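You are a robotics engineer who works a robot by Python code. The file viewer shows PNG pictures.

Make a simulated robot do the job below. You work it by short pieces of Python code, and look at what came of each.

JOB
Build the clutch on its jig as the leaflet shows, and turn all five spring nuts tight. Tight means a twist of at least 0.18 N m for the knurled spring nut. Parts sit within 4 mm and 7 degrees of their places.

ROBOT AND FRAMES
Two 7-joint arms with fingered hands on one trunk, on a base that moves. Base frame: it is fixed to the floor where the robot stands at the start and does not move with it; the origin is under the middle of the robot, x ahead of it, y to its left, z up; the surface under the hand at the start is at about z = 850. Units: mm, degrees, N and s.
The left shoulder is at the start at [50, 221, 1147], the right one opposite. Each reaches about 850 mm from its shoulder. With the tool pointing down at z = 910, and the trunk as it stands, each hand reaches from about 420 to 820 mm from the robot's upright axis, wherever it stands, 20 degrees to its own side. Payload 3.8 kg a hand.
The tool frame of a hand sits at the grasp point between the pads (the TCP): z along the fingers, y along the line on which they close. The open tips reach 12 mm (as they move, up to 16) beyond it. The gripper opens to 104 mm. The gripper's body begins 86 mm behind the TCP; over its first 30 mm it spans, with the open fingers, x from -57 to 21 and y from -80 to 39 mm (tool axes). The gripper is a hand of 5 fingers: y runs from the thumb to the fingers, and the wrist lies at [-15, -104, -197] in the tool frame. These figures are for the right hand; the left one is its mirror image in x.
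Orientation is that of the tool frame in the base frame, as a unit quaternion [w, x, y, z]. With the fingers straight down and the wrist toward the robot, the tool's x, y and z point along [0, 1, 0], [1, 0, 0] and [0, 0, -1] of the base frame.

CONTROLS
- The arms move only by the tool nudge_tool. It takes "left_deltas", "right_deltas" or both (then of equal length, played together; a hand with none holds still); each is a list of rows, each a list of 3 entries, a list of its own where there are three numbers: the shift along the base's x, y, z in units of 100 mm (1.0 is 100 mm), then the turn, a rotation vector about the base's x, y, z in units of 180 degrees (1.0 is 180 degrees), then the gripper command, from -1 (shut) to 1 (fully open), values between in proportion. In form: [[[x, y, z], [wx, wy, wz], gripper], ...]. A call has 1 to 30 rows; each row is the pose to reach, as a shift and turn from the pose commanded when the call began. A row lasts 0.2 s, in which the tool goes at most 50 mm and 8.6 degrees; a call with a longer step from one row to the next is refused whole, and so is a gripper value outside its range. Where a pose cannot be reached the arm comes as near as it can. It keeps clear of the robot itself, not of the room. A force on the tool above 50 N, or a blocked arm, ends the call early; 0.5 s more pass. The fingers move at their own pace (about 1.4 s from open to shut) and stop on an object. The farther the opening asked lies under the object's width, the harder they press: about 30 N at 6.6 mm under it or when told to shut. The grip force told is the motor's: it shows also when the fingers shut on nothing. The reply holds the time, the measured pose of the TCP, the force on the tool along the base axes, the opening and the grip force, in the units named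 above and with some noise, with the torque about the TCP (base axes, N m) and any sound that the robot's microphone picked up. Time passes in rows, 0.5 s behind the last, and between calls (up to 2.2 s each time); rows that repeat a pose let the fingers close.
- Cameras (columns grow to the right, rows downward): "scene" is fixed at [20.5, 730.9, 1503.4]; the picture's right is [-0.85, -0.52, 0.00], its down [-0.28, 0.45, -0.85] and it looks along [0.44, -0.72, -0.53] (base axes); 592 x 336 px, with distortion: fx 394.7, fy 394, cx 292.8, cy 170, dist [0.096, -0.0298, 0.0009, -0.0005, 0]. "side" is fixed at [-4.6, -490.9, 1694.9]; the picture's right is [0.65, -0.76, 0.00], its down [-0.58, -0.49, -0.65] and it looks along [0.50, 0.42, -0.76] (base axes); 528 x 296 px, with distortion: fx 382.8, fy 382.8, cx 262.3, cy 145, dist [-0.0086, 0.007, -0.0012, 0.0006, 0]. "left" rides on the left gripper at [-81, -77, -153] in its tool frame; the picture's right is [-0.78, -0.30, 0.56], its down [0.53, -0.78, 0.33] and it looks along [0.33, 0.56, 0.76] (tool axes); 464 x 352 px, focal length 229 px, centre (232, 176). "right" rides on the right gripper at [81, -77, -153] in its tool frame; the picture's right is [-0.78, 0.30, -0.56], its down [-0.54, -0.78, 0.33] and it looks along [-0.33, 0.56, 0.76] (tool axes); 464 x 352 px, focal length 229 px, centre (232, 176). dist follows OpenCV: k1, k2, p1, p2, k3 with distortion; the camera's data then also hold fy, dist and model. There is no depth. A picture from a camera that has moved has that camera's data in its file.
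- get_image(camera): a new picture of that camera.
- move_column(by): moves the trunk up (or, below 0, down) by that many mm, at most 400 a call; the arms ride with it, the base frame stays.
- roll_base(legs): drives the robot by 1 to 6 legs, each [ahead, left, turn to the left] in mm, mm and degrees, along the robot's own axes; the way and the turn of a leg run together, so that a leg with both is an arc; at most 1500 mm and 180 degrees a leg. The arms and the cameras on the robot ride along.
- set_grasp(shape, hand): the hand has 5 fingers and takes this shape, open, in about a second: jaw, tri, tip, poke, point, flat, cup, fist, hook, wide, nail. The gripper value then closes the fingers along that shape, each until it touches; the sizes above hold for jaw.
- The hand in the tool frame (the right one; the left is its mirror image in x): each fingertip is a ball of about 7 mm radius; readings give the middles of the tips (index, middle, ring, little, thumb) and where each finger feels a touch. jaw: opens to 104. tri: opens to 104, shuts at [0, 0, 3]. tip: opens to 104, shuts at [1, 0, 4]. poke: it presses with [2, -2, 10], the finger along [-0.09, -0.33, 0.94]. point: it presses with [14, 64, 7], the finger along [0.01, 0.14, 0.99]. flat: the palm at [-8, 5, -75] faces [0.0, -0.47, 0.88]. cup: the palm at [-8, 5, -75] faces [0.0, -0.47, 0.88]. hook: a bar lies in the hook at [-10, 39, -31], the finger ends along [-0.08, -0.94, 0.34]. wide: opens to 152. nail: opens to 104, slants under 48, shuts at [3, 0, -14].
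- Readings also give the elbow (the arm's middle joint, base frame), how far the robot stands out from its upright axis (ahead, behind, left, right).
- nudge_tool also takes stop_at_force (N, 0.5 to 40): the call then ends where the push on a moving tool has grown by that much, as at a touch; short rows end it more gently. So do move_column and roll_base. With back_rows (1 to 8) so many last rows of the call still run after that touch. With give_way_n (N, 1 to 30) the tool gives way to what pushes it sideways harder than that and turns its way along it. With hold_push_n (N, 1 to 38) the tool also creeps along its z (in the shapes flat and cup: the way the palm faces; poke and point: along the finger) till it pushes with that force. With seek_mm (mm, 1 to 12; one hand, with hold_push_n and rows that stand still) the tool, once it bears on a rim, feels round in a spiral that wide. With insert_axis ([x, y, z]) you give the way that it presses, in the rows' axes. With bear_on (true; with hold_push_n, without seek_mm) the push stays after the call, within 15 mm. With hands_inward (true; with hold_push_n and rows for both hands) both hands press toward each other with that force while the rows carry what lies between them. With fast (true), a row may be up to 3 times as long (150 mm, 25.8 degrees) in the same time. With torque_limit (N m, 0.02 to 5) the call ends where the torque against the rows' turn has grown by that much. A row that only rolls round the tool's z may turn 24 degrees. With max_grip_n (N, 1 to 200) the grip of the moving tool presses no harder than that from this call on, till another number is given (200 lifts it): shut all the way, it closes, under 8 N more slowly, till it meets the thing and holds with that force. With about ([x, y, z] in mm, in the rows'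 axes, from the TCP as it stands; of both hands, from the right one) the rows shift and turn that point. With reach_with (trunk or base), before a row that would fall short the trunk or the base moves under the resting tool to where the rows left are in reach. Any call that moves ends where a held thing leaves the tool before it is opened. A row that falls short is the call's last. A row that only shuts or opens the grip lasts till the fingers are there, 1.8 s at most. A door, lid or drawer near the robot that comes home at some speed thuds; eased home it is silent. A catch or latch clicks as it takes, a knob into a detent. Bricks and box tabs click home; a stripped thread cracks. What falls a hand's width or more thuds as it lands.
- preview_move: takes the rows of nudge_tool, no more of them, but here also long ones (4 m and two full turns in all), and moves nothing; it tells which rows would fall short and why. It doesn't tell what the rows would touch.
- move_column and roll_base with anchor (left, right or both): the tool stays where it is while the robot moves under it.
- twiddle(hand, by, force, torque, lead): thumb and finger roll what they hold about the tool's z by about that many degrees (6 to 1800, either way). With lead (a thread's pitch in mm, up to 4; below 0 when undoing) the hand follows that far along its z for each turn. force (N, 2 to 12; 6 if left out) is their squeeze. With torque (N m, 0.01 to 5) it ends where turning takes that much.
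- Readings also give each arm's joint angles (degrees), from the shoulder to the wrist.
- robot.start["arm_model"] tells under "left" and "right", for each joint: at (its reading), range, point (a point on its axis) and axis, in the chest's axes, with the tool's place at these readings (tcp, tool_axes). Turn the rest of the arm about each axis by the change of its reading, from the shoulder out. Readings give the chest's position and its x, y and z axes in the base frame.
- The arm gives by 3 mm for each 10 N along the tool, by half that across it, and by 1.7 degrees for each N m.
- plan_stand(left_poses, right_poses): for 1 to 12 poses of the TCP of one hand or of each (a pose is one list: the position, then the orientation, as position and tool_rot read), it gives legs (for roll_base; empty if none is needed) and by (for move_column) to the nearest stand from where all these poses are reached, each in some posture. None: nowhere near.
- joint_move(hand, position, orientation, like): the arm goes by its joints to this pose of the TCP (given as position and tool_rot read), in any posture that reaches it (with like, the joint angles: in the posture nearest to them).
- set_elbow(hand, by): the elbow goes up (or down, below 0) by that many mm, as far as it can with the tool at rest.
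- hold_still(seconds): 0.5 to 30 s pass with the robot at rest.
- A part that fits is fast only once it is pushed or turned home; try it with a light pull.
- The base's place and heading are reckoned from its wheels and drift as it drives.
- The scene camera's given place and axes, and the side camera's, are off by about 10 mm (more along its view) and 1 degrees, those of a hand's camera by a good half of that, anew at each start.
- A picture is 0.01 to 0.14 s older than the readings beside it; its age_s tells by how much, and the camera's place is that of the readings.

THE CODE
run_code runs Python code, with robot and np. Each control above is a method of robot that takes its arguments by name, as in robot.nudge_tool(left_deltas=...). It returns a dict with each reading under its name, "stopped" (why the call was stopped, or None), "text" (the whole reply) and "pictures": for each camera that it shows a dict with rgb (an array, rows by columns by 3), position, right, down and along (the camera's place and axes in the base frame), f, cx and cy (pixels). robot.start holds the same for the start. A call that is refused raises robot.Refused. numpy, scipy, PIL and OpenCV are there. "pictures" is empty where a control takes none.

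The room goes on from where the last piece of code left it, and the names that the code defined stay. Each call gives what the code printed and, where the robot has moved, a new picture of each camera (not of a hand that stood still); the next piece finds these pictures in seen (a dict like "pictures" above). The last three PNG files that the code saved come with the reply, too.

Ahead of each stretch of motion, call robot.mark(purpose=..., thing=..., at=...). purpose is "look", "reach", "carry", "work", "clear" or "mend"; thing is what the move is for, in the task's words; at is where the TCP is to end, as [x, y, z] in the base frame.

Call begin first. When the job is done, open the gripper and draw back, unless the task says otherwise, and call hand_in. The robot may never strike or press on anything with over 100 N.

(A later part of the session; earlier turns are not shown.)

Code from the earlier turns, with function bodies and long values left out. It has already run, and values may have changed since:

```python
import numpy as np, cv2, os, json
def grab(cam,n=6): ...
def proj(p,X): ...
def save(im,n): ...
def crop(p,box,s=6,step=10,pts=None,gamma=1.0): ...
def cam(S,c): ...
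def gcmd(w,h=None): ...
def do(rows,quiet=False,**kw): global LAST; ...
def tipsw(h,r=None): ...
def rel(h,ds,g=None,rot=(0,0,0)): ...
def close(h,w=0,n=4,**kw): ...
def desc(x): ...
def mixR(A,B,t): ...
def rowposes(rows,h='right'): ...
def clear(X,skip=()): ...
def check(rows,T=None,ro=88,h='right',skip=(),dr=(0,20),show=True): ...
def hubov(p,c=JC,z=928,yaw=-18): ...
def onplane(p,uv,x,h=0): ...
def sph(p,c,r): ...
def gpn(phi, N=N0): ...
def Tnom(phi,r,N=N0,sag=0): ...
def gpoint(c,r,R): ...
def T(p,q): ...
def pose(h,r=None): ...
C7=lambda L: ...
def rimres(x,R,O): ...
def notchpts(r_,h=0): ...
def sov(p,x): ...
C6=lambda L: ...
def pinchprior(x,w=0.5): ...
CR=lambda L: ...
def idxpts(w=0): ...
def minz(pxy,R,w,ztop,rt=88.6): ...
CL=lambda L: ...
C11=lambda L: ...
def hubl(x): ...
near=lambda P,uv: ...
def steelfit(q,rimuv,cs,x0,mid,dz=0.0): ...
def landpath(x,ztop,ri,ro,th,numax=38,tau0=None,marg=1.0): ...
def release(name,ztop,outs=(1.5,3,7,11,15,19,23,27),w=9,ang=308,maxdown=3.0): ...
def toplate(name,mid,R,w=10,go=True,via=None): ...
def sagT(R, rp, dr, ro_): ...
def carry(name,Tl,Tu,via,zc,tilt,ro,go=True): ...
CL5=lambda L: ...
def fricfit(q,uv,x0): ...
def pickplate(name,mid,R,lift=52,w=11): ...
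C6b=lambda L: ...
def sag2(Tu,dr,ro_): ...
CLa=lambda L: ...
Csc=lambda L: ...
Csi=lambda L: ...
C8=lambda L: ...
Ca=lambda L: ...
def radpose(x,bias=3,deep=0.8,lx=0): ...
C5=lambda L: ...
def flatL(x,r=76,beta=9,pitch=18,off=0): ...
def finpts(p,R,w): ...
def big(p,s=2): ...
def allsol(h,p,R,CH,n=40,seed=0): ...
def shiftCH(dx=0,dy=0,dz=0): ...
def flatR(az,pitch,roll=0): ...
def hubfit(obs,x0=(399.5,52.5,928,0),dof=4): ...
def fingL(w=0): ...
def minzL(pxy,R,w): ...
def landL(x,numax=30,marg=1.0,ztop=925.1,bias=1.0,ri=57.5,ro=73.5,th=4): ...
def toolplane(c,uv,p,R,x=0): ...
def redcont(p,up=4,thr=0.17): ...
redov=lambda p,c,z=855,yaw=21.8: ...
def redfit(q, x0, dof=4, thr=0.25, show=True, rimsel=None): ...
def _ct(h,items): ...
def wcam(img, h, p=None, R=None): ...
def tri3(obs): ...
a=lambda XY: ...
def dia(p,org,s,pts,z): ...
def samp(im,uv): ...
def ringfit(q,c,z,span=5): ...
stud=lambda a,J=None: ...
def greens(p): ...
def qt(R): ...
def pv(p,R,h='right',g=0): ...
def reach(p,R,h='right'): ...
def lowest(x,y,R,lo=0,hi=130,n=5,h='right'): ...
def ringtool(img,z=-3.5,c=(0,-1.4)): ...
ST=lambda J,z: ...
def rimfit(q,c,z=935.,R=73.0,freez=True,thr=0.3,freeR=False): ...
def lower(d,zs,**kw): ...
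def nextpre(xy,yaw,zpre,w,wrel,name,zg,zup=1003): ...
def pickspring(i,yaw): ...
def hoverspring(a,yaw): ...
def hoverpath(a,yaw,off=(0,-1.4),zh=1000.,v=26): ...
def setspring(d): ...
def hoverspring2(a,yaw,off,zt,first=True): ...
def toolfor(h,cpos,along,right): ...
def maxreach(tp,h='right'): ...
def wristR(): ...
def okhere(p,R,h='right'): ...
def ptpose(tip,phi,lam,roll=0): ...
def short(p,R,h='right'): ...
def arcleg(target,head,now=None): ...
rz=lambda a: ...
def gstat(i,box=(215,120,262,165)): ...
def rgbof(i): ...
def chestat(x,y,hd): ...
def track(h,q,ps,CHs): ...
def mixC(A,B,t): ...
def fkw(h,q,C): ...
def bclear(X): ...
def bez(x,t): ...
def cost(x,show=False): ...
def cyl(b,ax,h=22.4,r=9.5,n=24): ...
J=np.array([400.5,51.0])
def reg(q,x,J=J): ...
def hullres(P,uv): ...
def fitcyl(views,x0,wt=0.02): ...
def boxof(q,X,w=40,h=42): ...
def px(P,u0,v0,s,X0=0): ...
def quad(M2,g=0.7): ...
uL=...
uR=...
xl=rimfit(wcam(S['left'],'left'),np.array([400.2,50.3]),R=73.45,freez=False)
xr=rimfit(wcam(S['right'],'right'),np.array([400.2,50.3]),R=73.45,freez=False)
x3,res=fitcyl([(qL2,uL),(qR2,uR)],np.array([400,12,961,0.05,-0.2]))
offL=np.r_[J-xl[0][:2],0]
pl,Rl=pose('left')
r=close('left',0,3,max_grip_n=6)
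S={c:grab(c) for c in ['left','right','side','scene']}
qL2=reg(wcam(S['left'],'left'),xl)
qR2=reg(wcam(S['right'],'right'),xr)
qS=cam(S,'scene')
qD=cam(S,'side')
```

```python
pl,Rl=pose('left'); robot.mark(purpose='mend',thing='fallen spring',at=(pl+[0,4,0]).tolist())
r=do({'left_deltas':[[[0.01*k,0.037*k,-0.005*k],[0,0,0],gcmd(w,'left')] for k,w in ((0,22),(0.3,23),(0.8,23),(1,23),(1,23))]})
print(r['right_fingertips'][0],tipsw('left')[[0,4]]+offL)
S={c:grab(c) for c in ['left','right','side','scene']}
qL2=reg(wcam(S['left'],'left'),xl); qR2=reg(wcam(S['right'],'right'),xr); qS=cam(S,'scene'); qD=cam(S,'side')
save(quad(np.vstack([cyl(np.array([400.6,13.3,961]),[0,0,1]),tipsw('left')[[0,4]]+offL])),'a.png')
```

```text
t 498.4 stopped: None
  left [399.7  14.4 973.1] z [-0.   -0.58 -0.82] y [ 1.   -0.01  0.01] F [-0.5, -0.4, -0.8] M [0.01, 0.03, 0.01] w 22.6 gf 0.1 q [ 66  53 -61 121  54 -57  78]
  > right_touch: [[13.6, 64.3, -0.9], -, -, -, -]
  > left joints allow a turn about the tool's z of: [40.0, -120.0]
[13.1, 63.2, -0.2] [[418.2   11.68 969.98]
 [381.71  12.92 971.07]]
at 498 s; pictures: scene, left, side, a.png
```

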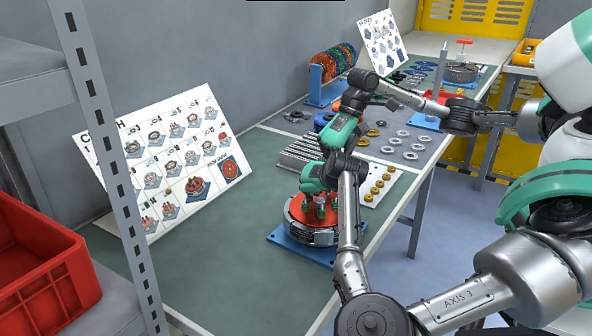

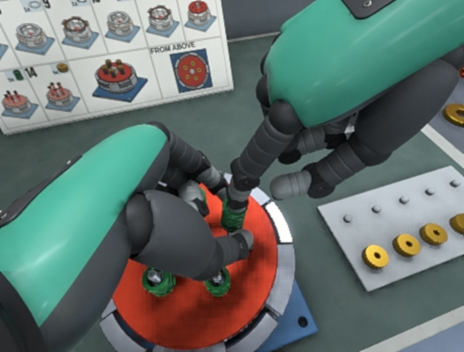

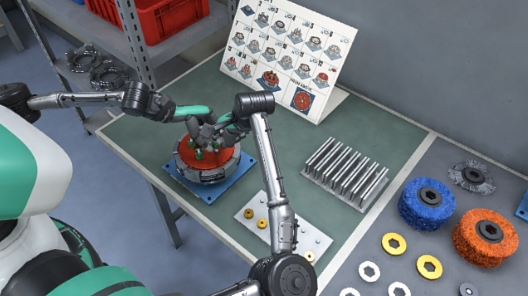

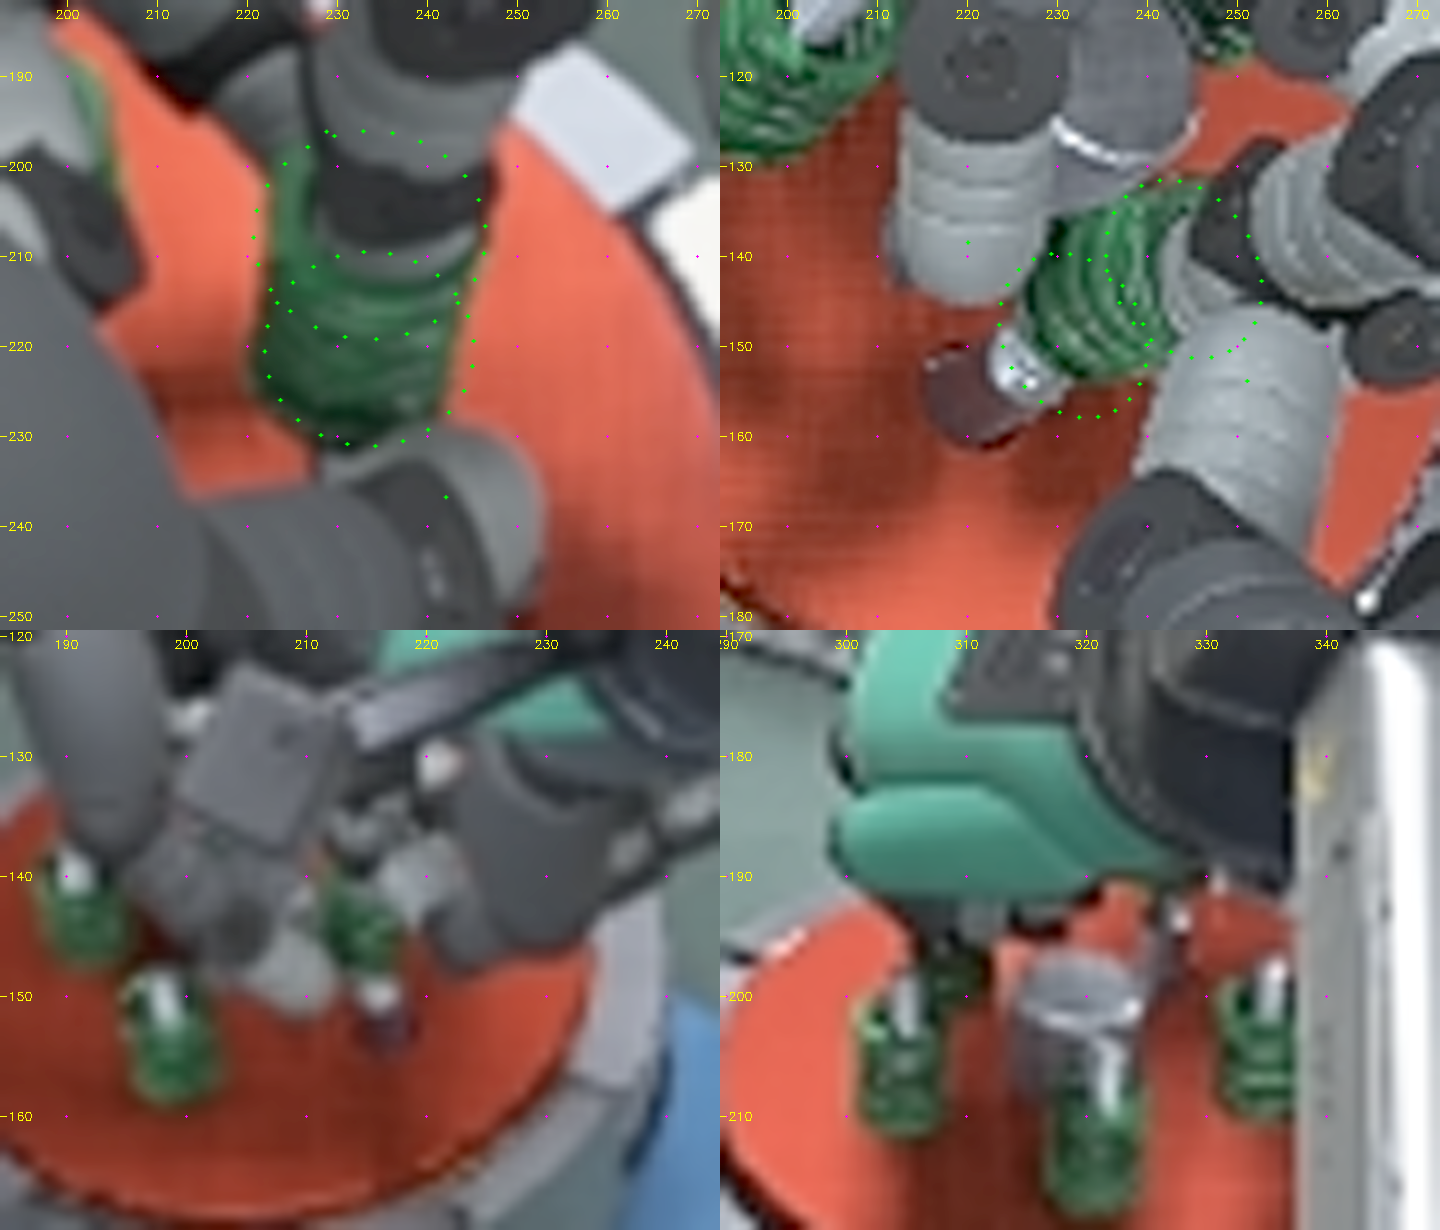

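```python
r=do(rel('left',[(0.3,0.7,1.0)]*4,g=0),max_grip_n=7)
def cn(r,h='left'):
    p,R=pose(h); out=[]
    for i in (0,4):
        t=r[h+'_touch'][i]
        if t is not None: v=R@(np.array(t)-r[h+'_fingertips'][i]); out.append(np.round(v/np.linalg.norm(v),2))
    return out
print(r['left_fingertips'][0],r['left_fingertips'][4],r['right_fingertips'][0],tipsw('left')[[0,4]]+offL,cn(r))
S={c:grab(c) for c in ['left','right','side','scene']}
qL2=reg(wcam(S['left'],'left'),xl); qR2=reg(wcam(S['right'],'right'),xr); qS=cam(S,'scene'); qD=cam(S,'side')
save(quad(np.vstack([cyl(np.array([400.6,13.3,963]),[0,0,1]),tipsw('left')[[0,4]]+offL])),'a.png')
```

```text
t 499.7 stopped: None
  left [400.3  15.4 973.7] z [-0.   -0.58 -0.82] y [ 1.   -0.01  0.01] F [-0.1, 0.2, -0.4] M [0.03, -0.01, 0.0] w 16.2 gf 2.8 q [ 67  53 -61 121  54 -57  78]
  > left_mean force: [0.0, 0.54, 0.14]
  > left_touch: [[0.5, 10.4, 3.0], -, -, -, [0.6, -9.6, 3.6]]
  > right_mean force: [0.18, -0.29, 0.83]
  > right_touch: [[13.1, 63.8, -1.0], -, -, -, -]
  > left joints allow a turn about the tool's z of: [210.0, -120.0]
[0.0, 13.8, 4.3] [-0.2, -16.0, 3.8] [13.1, 63.2, -0.2] [[414.5   12.76 970.27]
 [384.7   13.14 970.63]] [array([-0.92,  0.32,  0.2 ]), array([ 0.99,  0.11, -0.04])]
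at 500 s; pictures: scene, right, left, side, a.png
```

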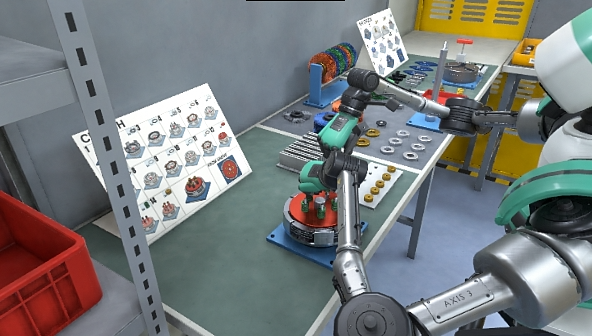

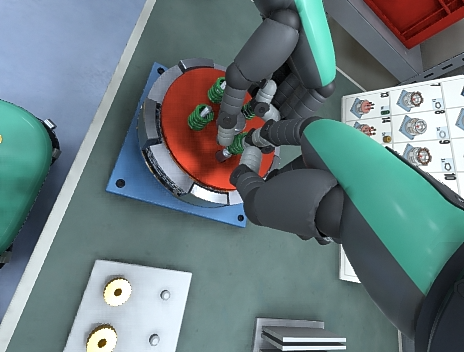

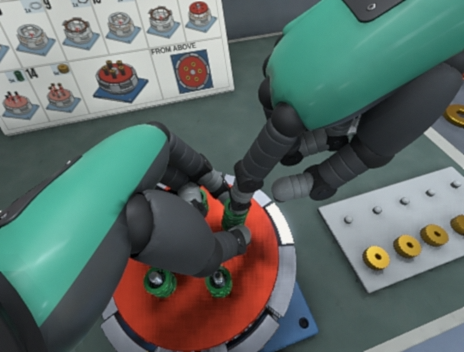

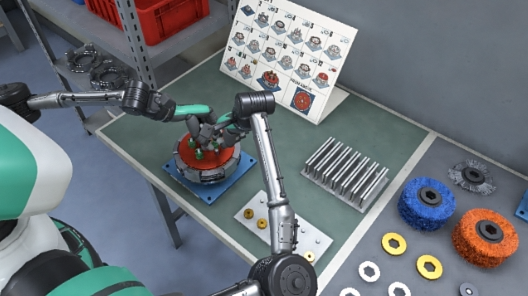

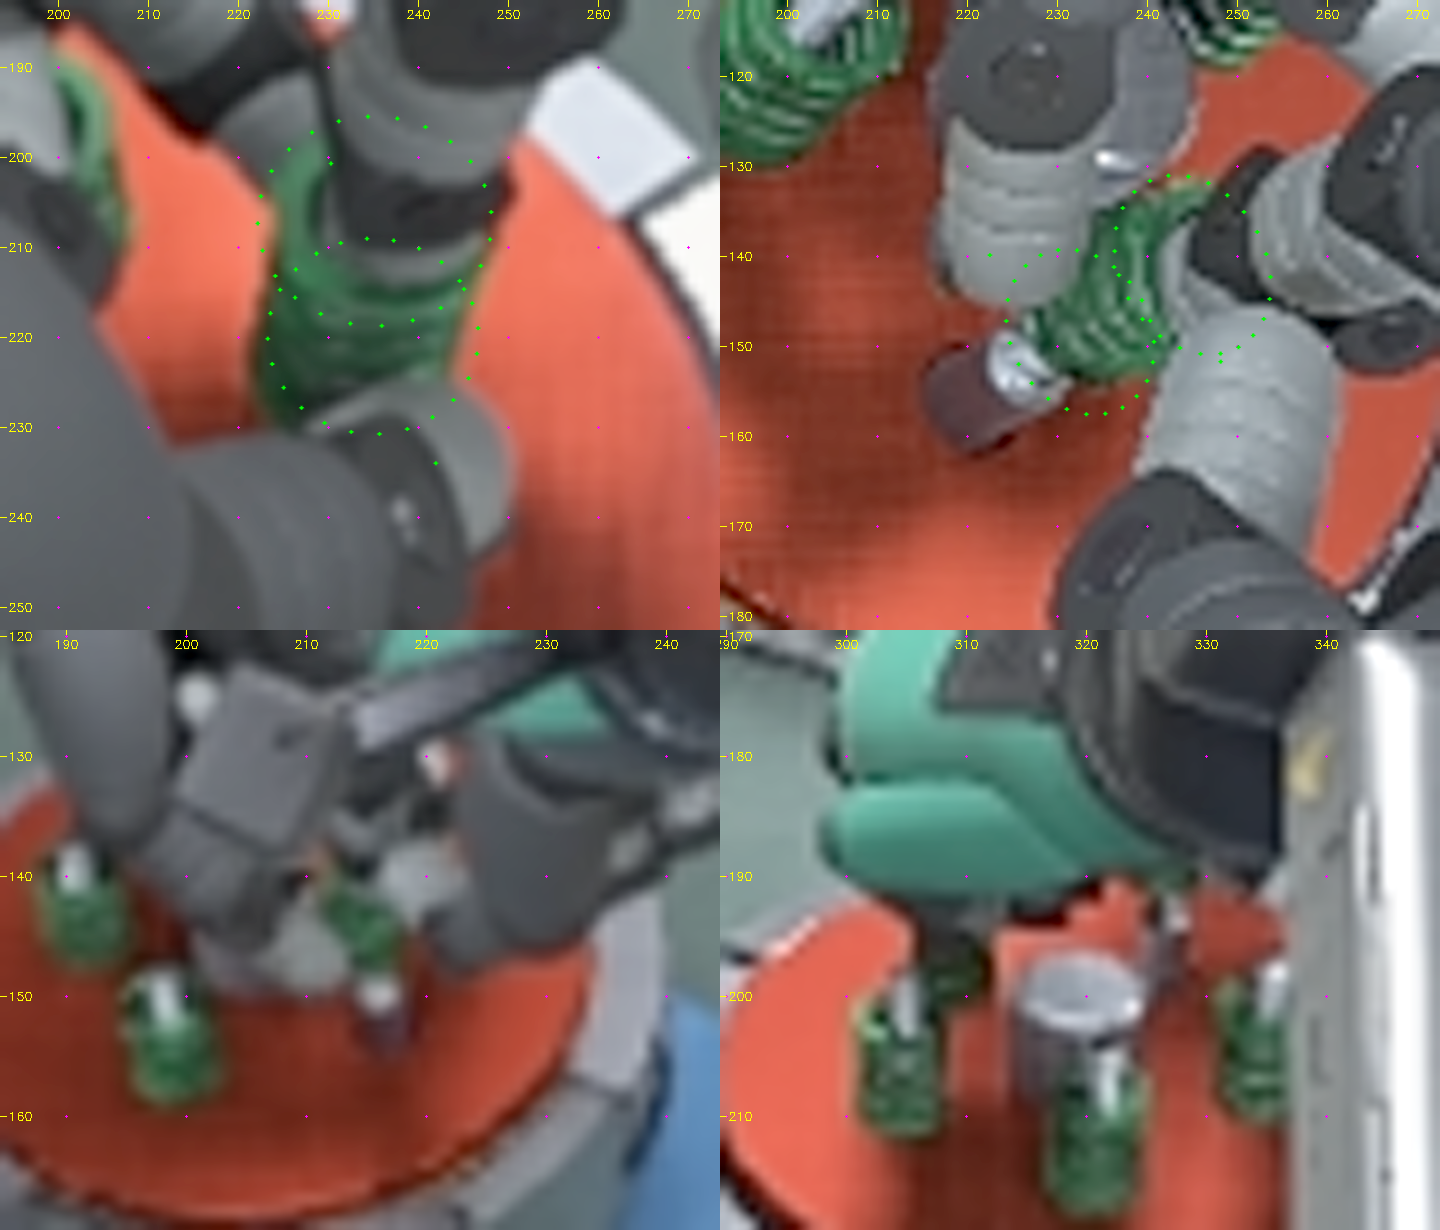

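```python
pr,Rr=pose('right'); robot.mark(purpose='mend',thing='fallen spring',at=(pr+[0,-1,8]).tolist())
ks=[0,0.6,1.3,2.1,3,4,5,6,7,8]
rows={**rel('left',[(0,0.1*k,-0.25*k) for k in ks],g=0),**rel('right',[(0,-0.1*k,k) for k in ks])}
r=do(rows,stop_at_force=8); print(r['left_fingertips'][0],r['left_fingertips'][4],r['right_fingertips'][0],r['right_touch'],cn(r))
S={c:grab(c) for c in ['left','right','side','scene']}
qL2=reg(wcam(S['left'],'left'),xl); qR2=reg(wcam(S['right'],'right'),xr); qS=cam(S,'scene'); qD=cam(S,'side')
save(quad(np.vstack([cyl(np.array([400.6,13.3,961]),[0,0,1]),tipsw('left')[[0,4]]+offL])),'a.png')
```

```text
t 502.2 stopped: None
  left [401.8  17.2 975.1] z [-0.   -0.58 -0.82] y [ 1.   -0.01  0.01] F [0.4, -0.8, 3.0] M [0.0, 0.05, 0.03] w 15.8 gf 7.4 q [ 66  54 -61 121  54 -56  78]
  right [400.2 -54.6 998.1] z [-0.03 -0.14 -0.99] y [ 0.25  0.96 -0.15] F [-0.6, 1.0, -4.4] M [-0.27, 0.01, 0.06] w 95.9 gf 0.1 q [ 75  26 -52  93  78 -90 -19]
  > left_touch: [[-1.9, 9.6, 3.8], -, -, -, [-0.7, -9.4, 3.3]]
  > right_touch: [[13.8, 63.7, -1.1], -, -, -, -]
  > left joints allow a turn about the tool's z of: [40.0, -120.0]
  > right joints allow a turn about the tool's z of: [190.0, -80.0]
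[-0.2, 13.8, 4.6] [-0.9, -14.9, 3.3] [13.5, 62.5, 0.2] [[13.8, 63.7, -1.1], None, None, None, None] [array([-0.92, -0.19,  0.35]), array([ 1.  ,  0.02, -0.02])]
at 502 s; pictures: scene, right, side, a.png
```

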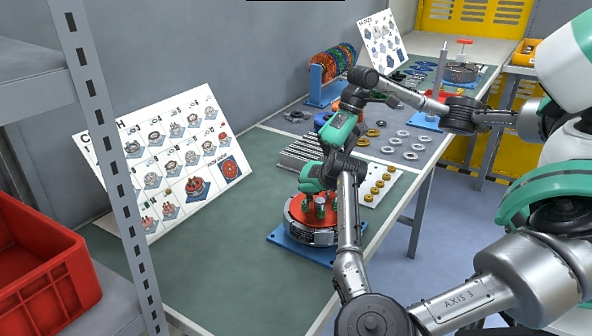

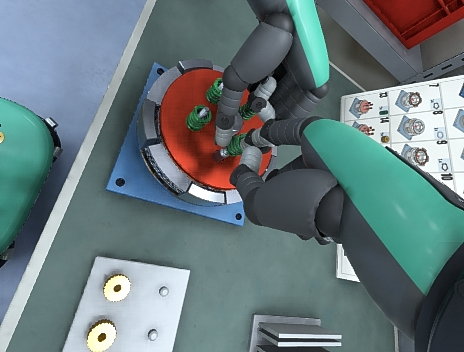

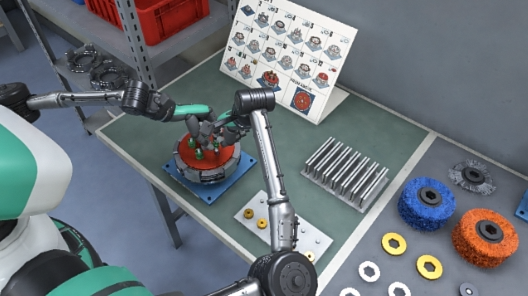

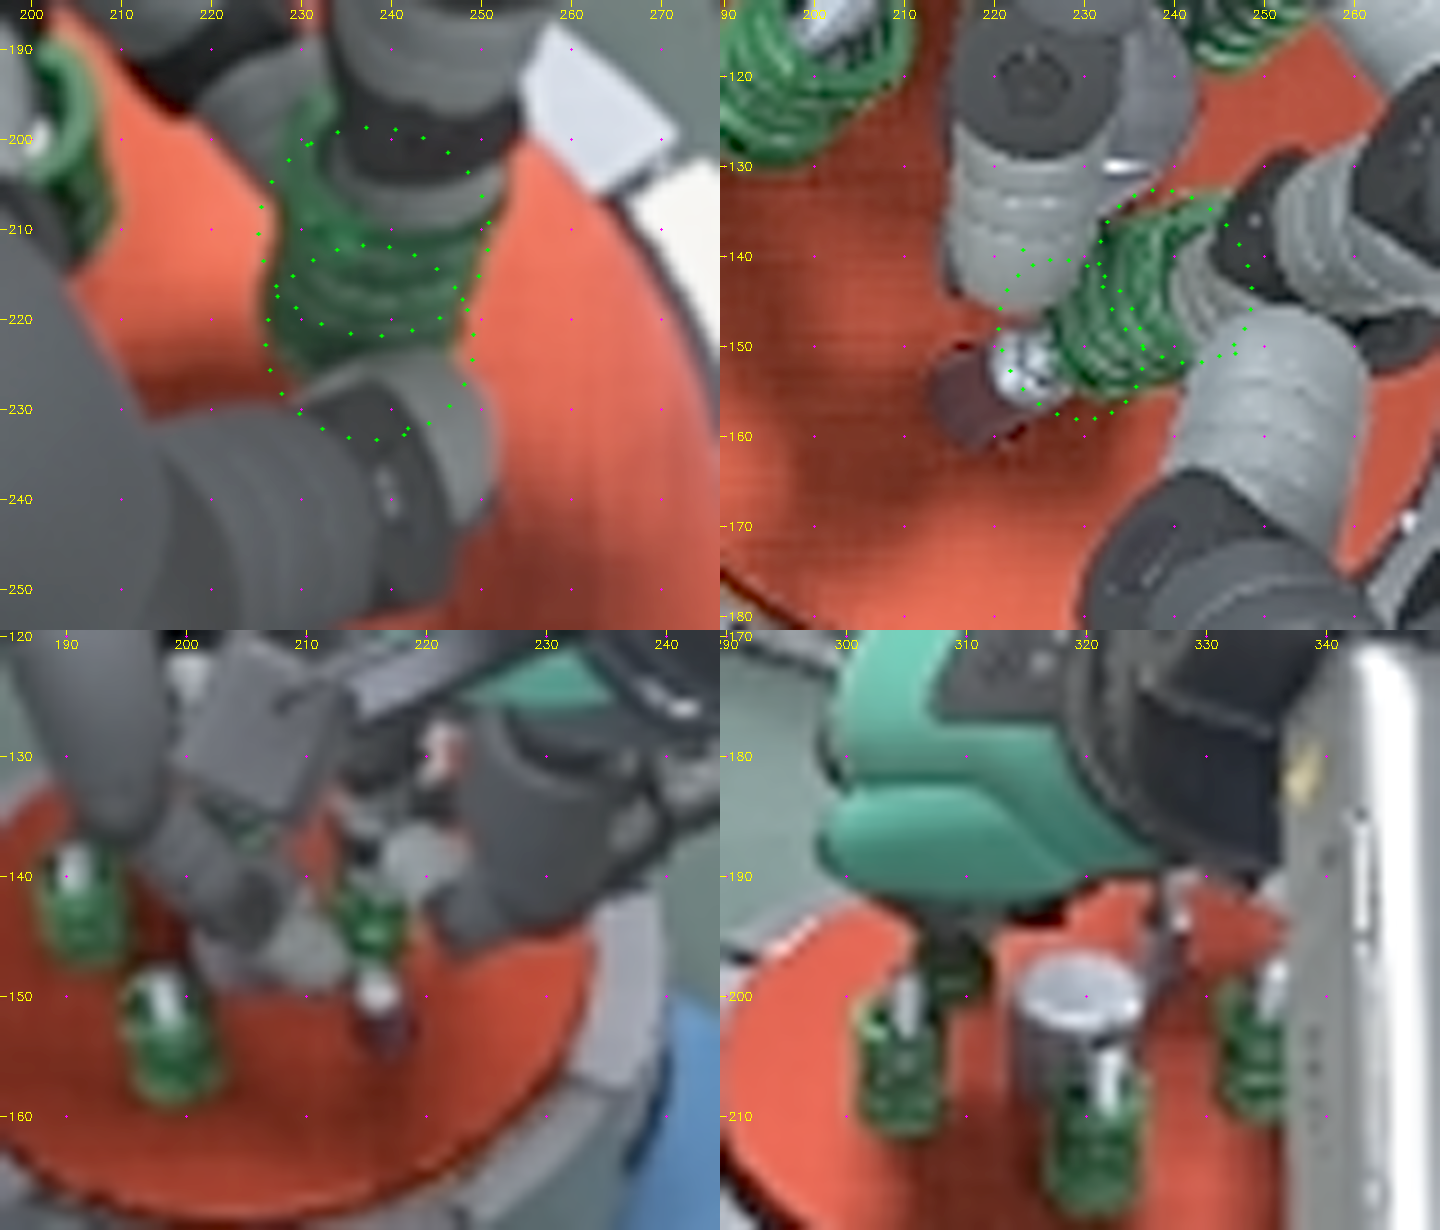

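```python
pr,Rr=pose('right'); pl,Rl=pose('left'); robot.mark(purpose='mend',thing='fallen spring',at=(pl+[0,-2,15]).tolist())
Ld=[((0,0,0),0),((0,0,0),24),((0,0,1),27),((0,-0.5,5),27),((0,-1,10),27),((0,-1.5,15),27),((0,-2,18),27),((0,-2,18),27)]
Rd=[(0,0.2,-3),(0,0.5,-5),(0,0.8,-7),(0,1,-9),(0,1.2,-10.5),(0,1.2,-11.3),(0,1.2,-11.5),(0,1.2,-11.5)]
rows={'left_deltas':[[(np.array(d)/100).tolist(),[0,0,0],gcmd(w,'left')] for d,w in Ld],**rel('right',Rd)}
r=do(rows,stop_at_force=9,max_grip_n=12); print(r['right_fingertips'][0],r['right_touch'],tipsw('left')[[0,4]]+offL,tipsw('right')[0])
S={c:grab(c) for c in ['left','right','side','scene']}
xl=rimfit(wcam(S['left'],'left'),np.array([400.2,50.3]),R=73.45,freez=False); xr=rimfit(wcam(S['right'],'right'),np.array([400.2,50.3]),R=73.45,freez=False); print(xl,xr); offL=np.r_[J-xl[0][:2],0]
qL2=reg(wcam(S['left'],'left'),xl); qR2=reg(wcam(S['right'],'right'),xr); qS=cam(S,'scene'); qD=cam(S,'side')
save(quad(np.vstack([cyl(np.array([400.6,13.3,960]),[0,0,1]),tipsw('left')[[0,4]]+offL])),'a.png')
```

```text
t 504.3 stopped: None
  left [400.3  14.9 990.9] z [-0.   -0.58 -0.82] y [ 1.   -0.01  0.  ] F [0.0, 0.0, -0.2] M [0.0, -0.02, 0.0] w 26.8 gf 0.0 q [ 68  53 -60 121  56 -59  78]
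  right [399.6 -52.9 986.5] z [-0.03 -0.14 -0.99] y [ 0.25  0.96 -0.14] F [-0.4, 0.1, -0.4] M [-0.05, -0.03, 0.03] w 95.9 gf 0.1 q [ 74  26 -52  93  78 -89 -19]
  > right_touch: [[14.6, 63.8, -2.1], -, -, -, -]
  > left joints allow a turn about the tool's z of: [210.0, -120.0]
  > right joints allow a turn about the tool's z of: [200.0, -80.0]
[13.7, 63.4, 0.1] [[14.6, 63.8, -2.1], None, None, None, None] [[421.2   11.68 987.74]
 [380.2   13.21 988.43]] [402.48  11.26 977.44]
(array([398.94,  50.75, 935.  ,  73.45]), 234, 0.36) (array([400.96,  50.04, 935.  ,  73.45]), 197, 0.23)
at 504 s; pictures: scene, right, left, side, a.png
```

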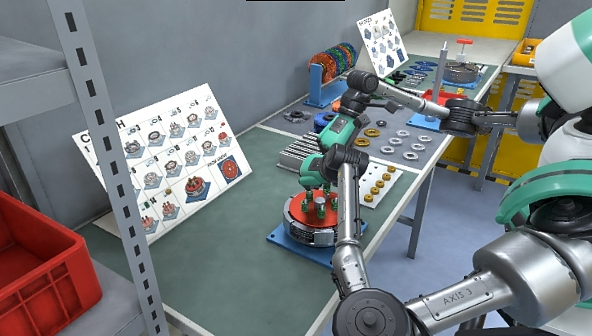

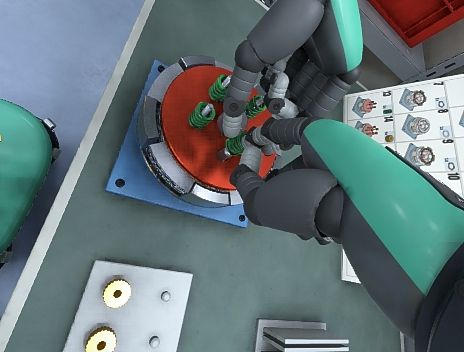

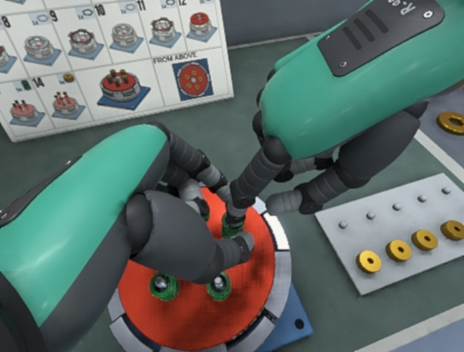

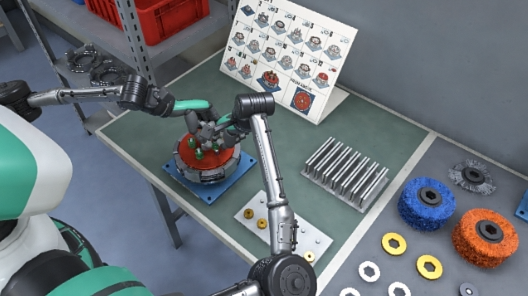

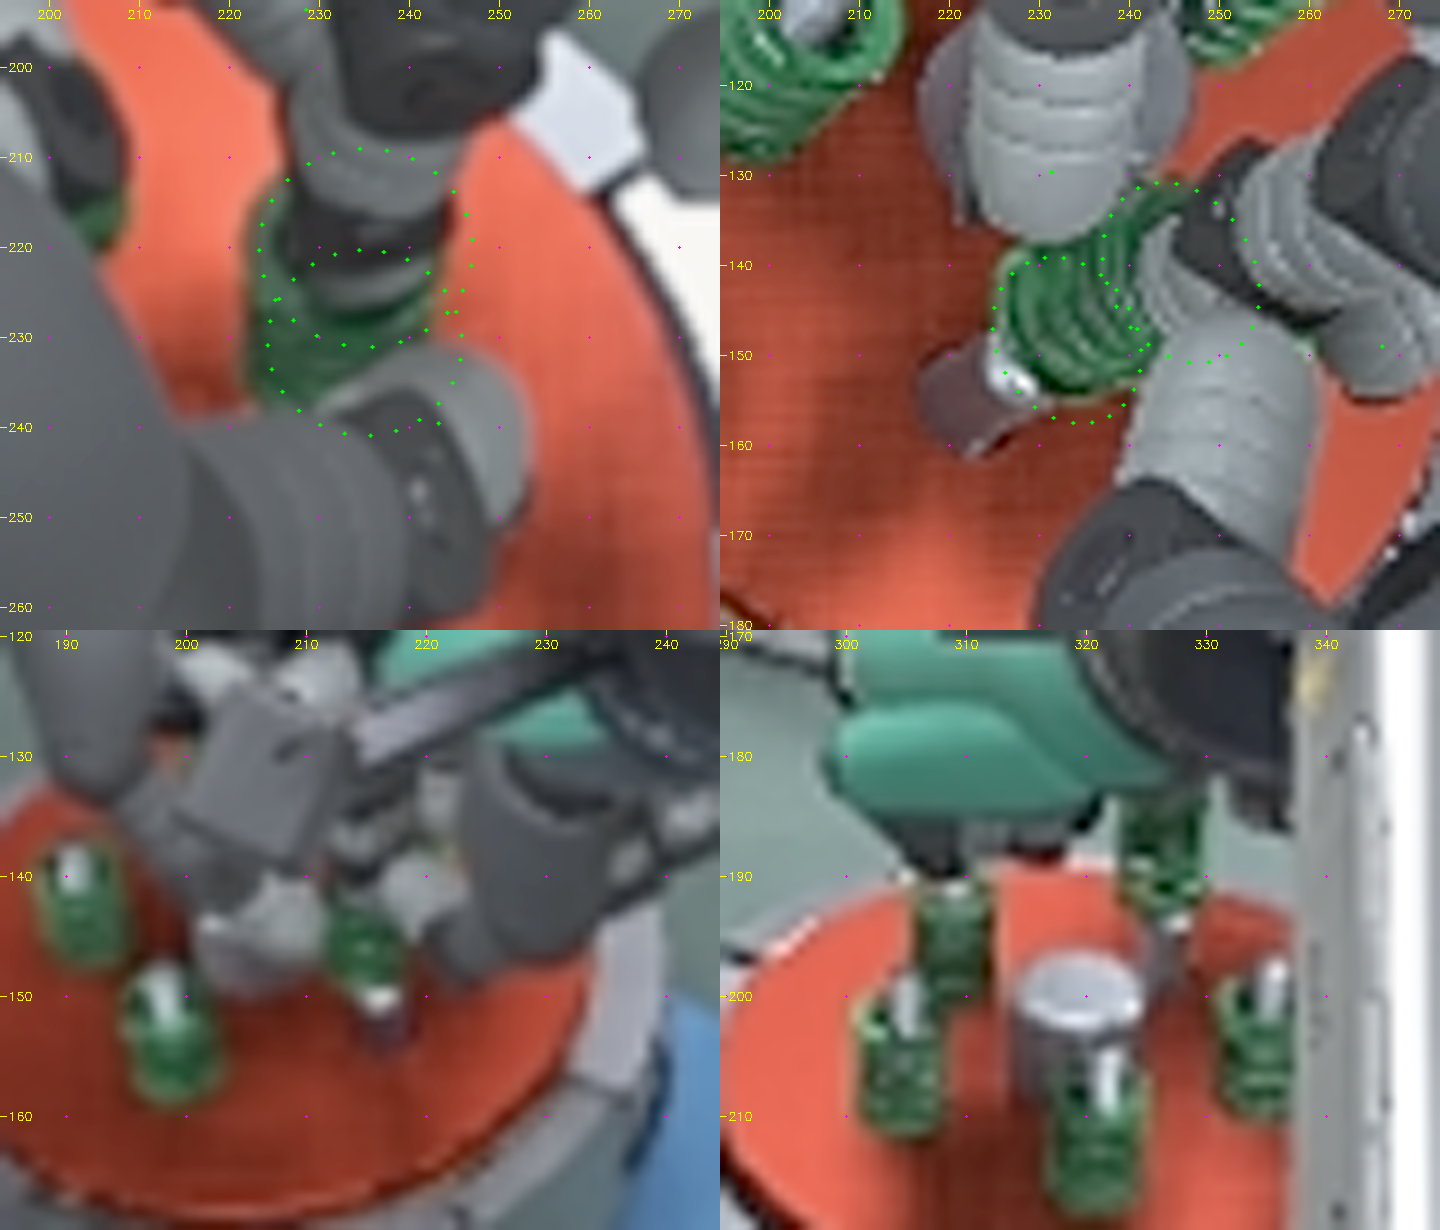

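```python
r=do({'left_deltas':[[[-0.006,0.012,0],[0,0,0],gcmd(w,'left')] for w in (20,14,10,10,10,10)]},max_grip_n=8)
print(r['left_fingertips'][0],r['left_fingertips'][4],r['right_fingertips'][0],tipsw('left')[[0,4]]+offL,cn(r))
def look4(M):
    global S,qL2,qR2,qS,qD
    S={c:grab(c) for c in ['left','right','side','scene']}
    qL2=reg(wcam(S['left'],'left'),xl); qR2=reg(wcam(S['right'],'right'),xr); qS=cam(S,'scene'); qD=cam(S,'side')
    save(quad(np.vstack([M,tipsw('left')[[0,4]]+offL])),'a.png')
look4(cyl(np.array([400.6,14,958.5]),[0,0,1]))
```

```text
t 506.8 stopped: None
  left [401.1  15.6 990. ] z [-0.   -0.58 -0.82] y [ 1.   -0.01  0.  ] F [1.9, 0.7, 0.1] M [-0.02, -0.01, -0.01] w 7.9 gf 0.1 q [ 68  53 -60 121  56 -59  78]
  > left_mean force: [0.97, 0.07, -0.02]
  > left_touch: [[-2.0, 7.7, 5.3], -, -, -, -]
  > right_mean force: [-0.96, -0.34, -0.21]
  > right_touch: [[13.7, 63.5, -2.0], -, -, -, -]
  > left joints allow a turn about the tool's z of: [210.0, -120.0]
[-0.8, 12.9, 5.1] [-0.5, -13.2, 2.8] [14.1, 62.7, 0.2] [[415.55  12.15 986.35]
 [389.45  13.92 987.95]] [array([-0.98, -0.2 ,  0.1 ])]
at 507 s; pictures: scene, right, left, side, a.png
```

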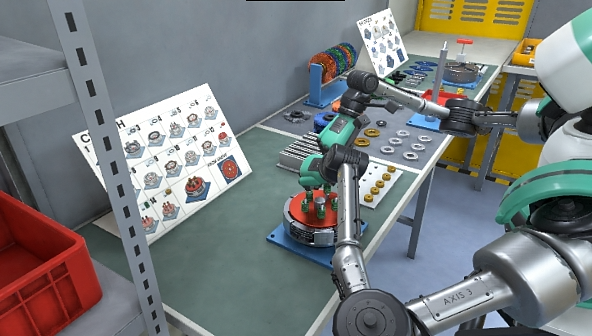

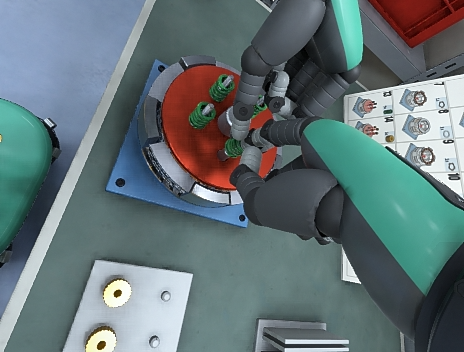

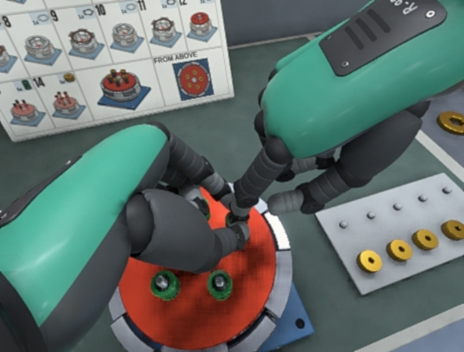

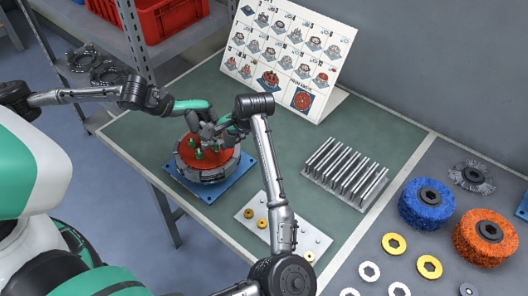

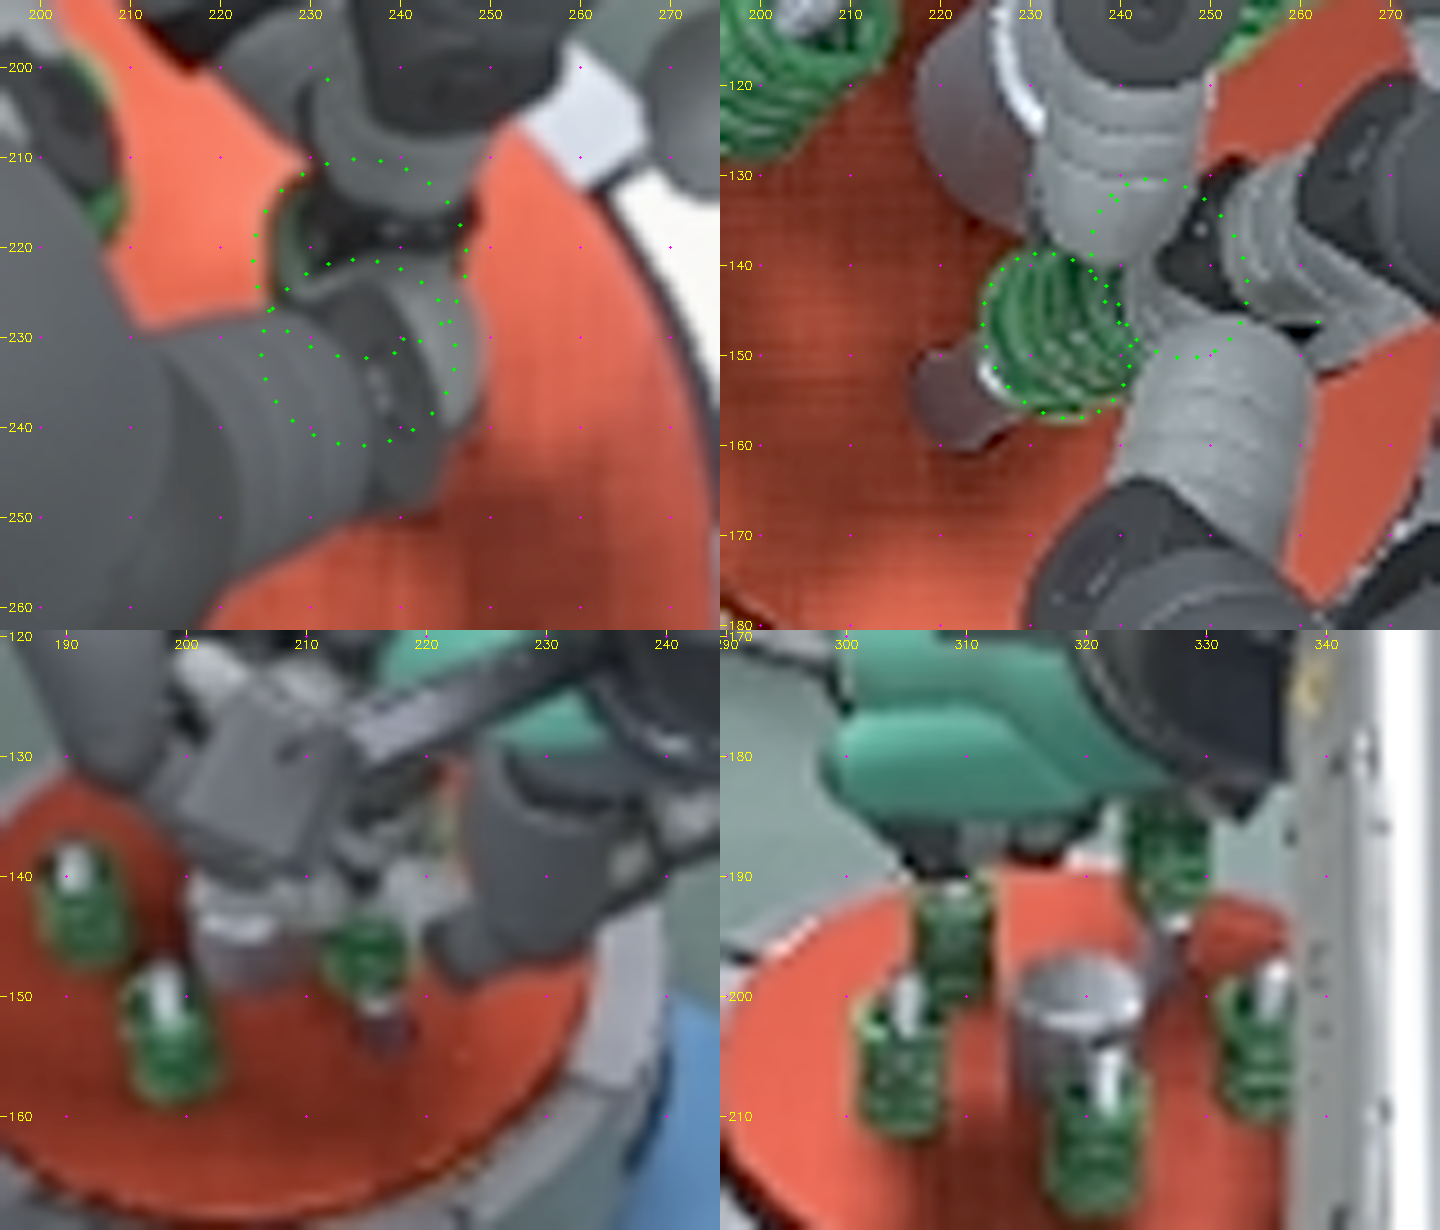

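```python
pr,Rr=pose('right'); robot.mark(purpose='mend',thing='fallen spring',at=(pr+[0,0,9]).tolist())
ks=np.linspace(0.1,1,10)
rows={**rel('left',[(-0.8*min(1,3*k),0,-7.5*k) for k in ks],g=10),**rel('right',[(0,0,9*k**1.5) for k in ks])}
r=do(rows,stop_at_force=18,max_grip_n=10); print(r['left_fingertips'][0],r['left_fingertips'][4],r['right_fingertips'][0],r['right_touch'],cn(r))
look4(cyl(np.array([400.6,13.3,935]),[0,0,1]))
```

```text
t 509.3 stopped: None
  left [400.7  15.7 982.6] z [-0.   -0.58 -0.82] y [ 1.   -0.01  0.  ] F [3.2, -0.6, 1.2] M [0.0, -0.01, 0.05] w 7.2 gf 0.1 q [ 67  53 -60 121  55 -58  78]
  right [398.9 -51.8 996.1] z [-0.03 -0.14 -0.99] y [ 0.25  0.96 -0.14] F [-1.3, -0.3, -1.2] M [-0.04, 0.0, 0.17] w 0.0 gf 0.1 q [ 75  26 -52  93  78 -90 -19]
  > left_touch: [[-1.8, 8.5, -0.4], -, -, -, -]
  > right_touch: [[9.3, 68.0, 3.0], -, -, -, -]
  > left joints allow a turn about the tool's z of: [210.0, -120.0]
  > right joints allow a turn about the tool's z of: [190.0, -80.0]
[-0.9, 11.9, 4.2] [1.4, -13.2, 3.5] [13.7, 64.2, -1.4] [[9.3, 68.0, 3.0], None, None, None, None] [array([-0.59,  0.34,  0.74])]
at 509 s; pictures: scene, right, left, side, a.png
```

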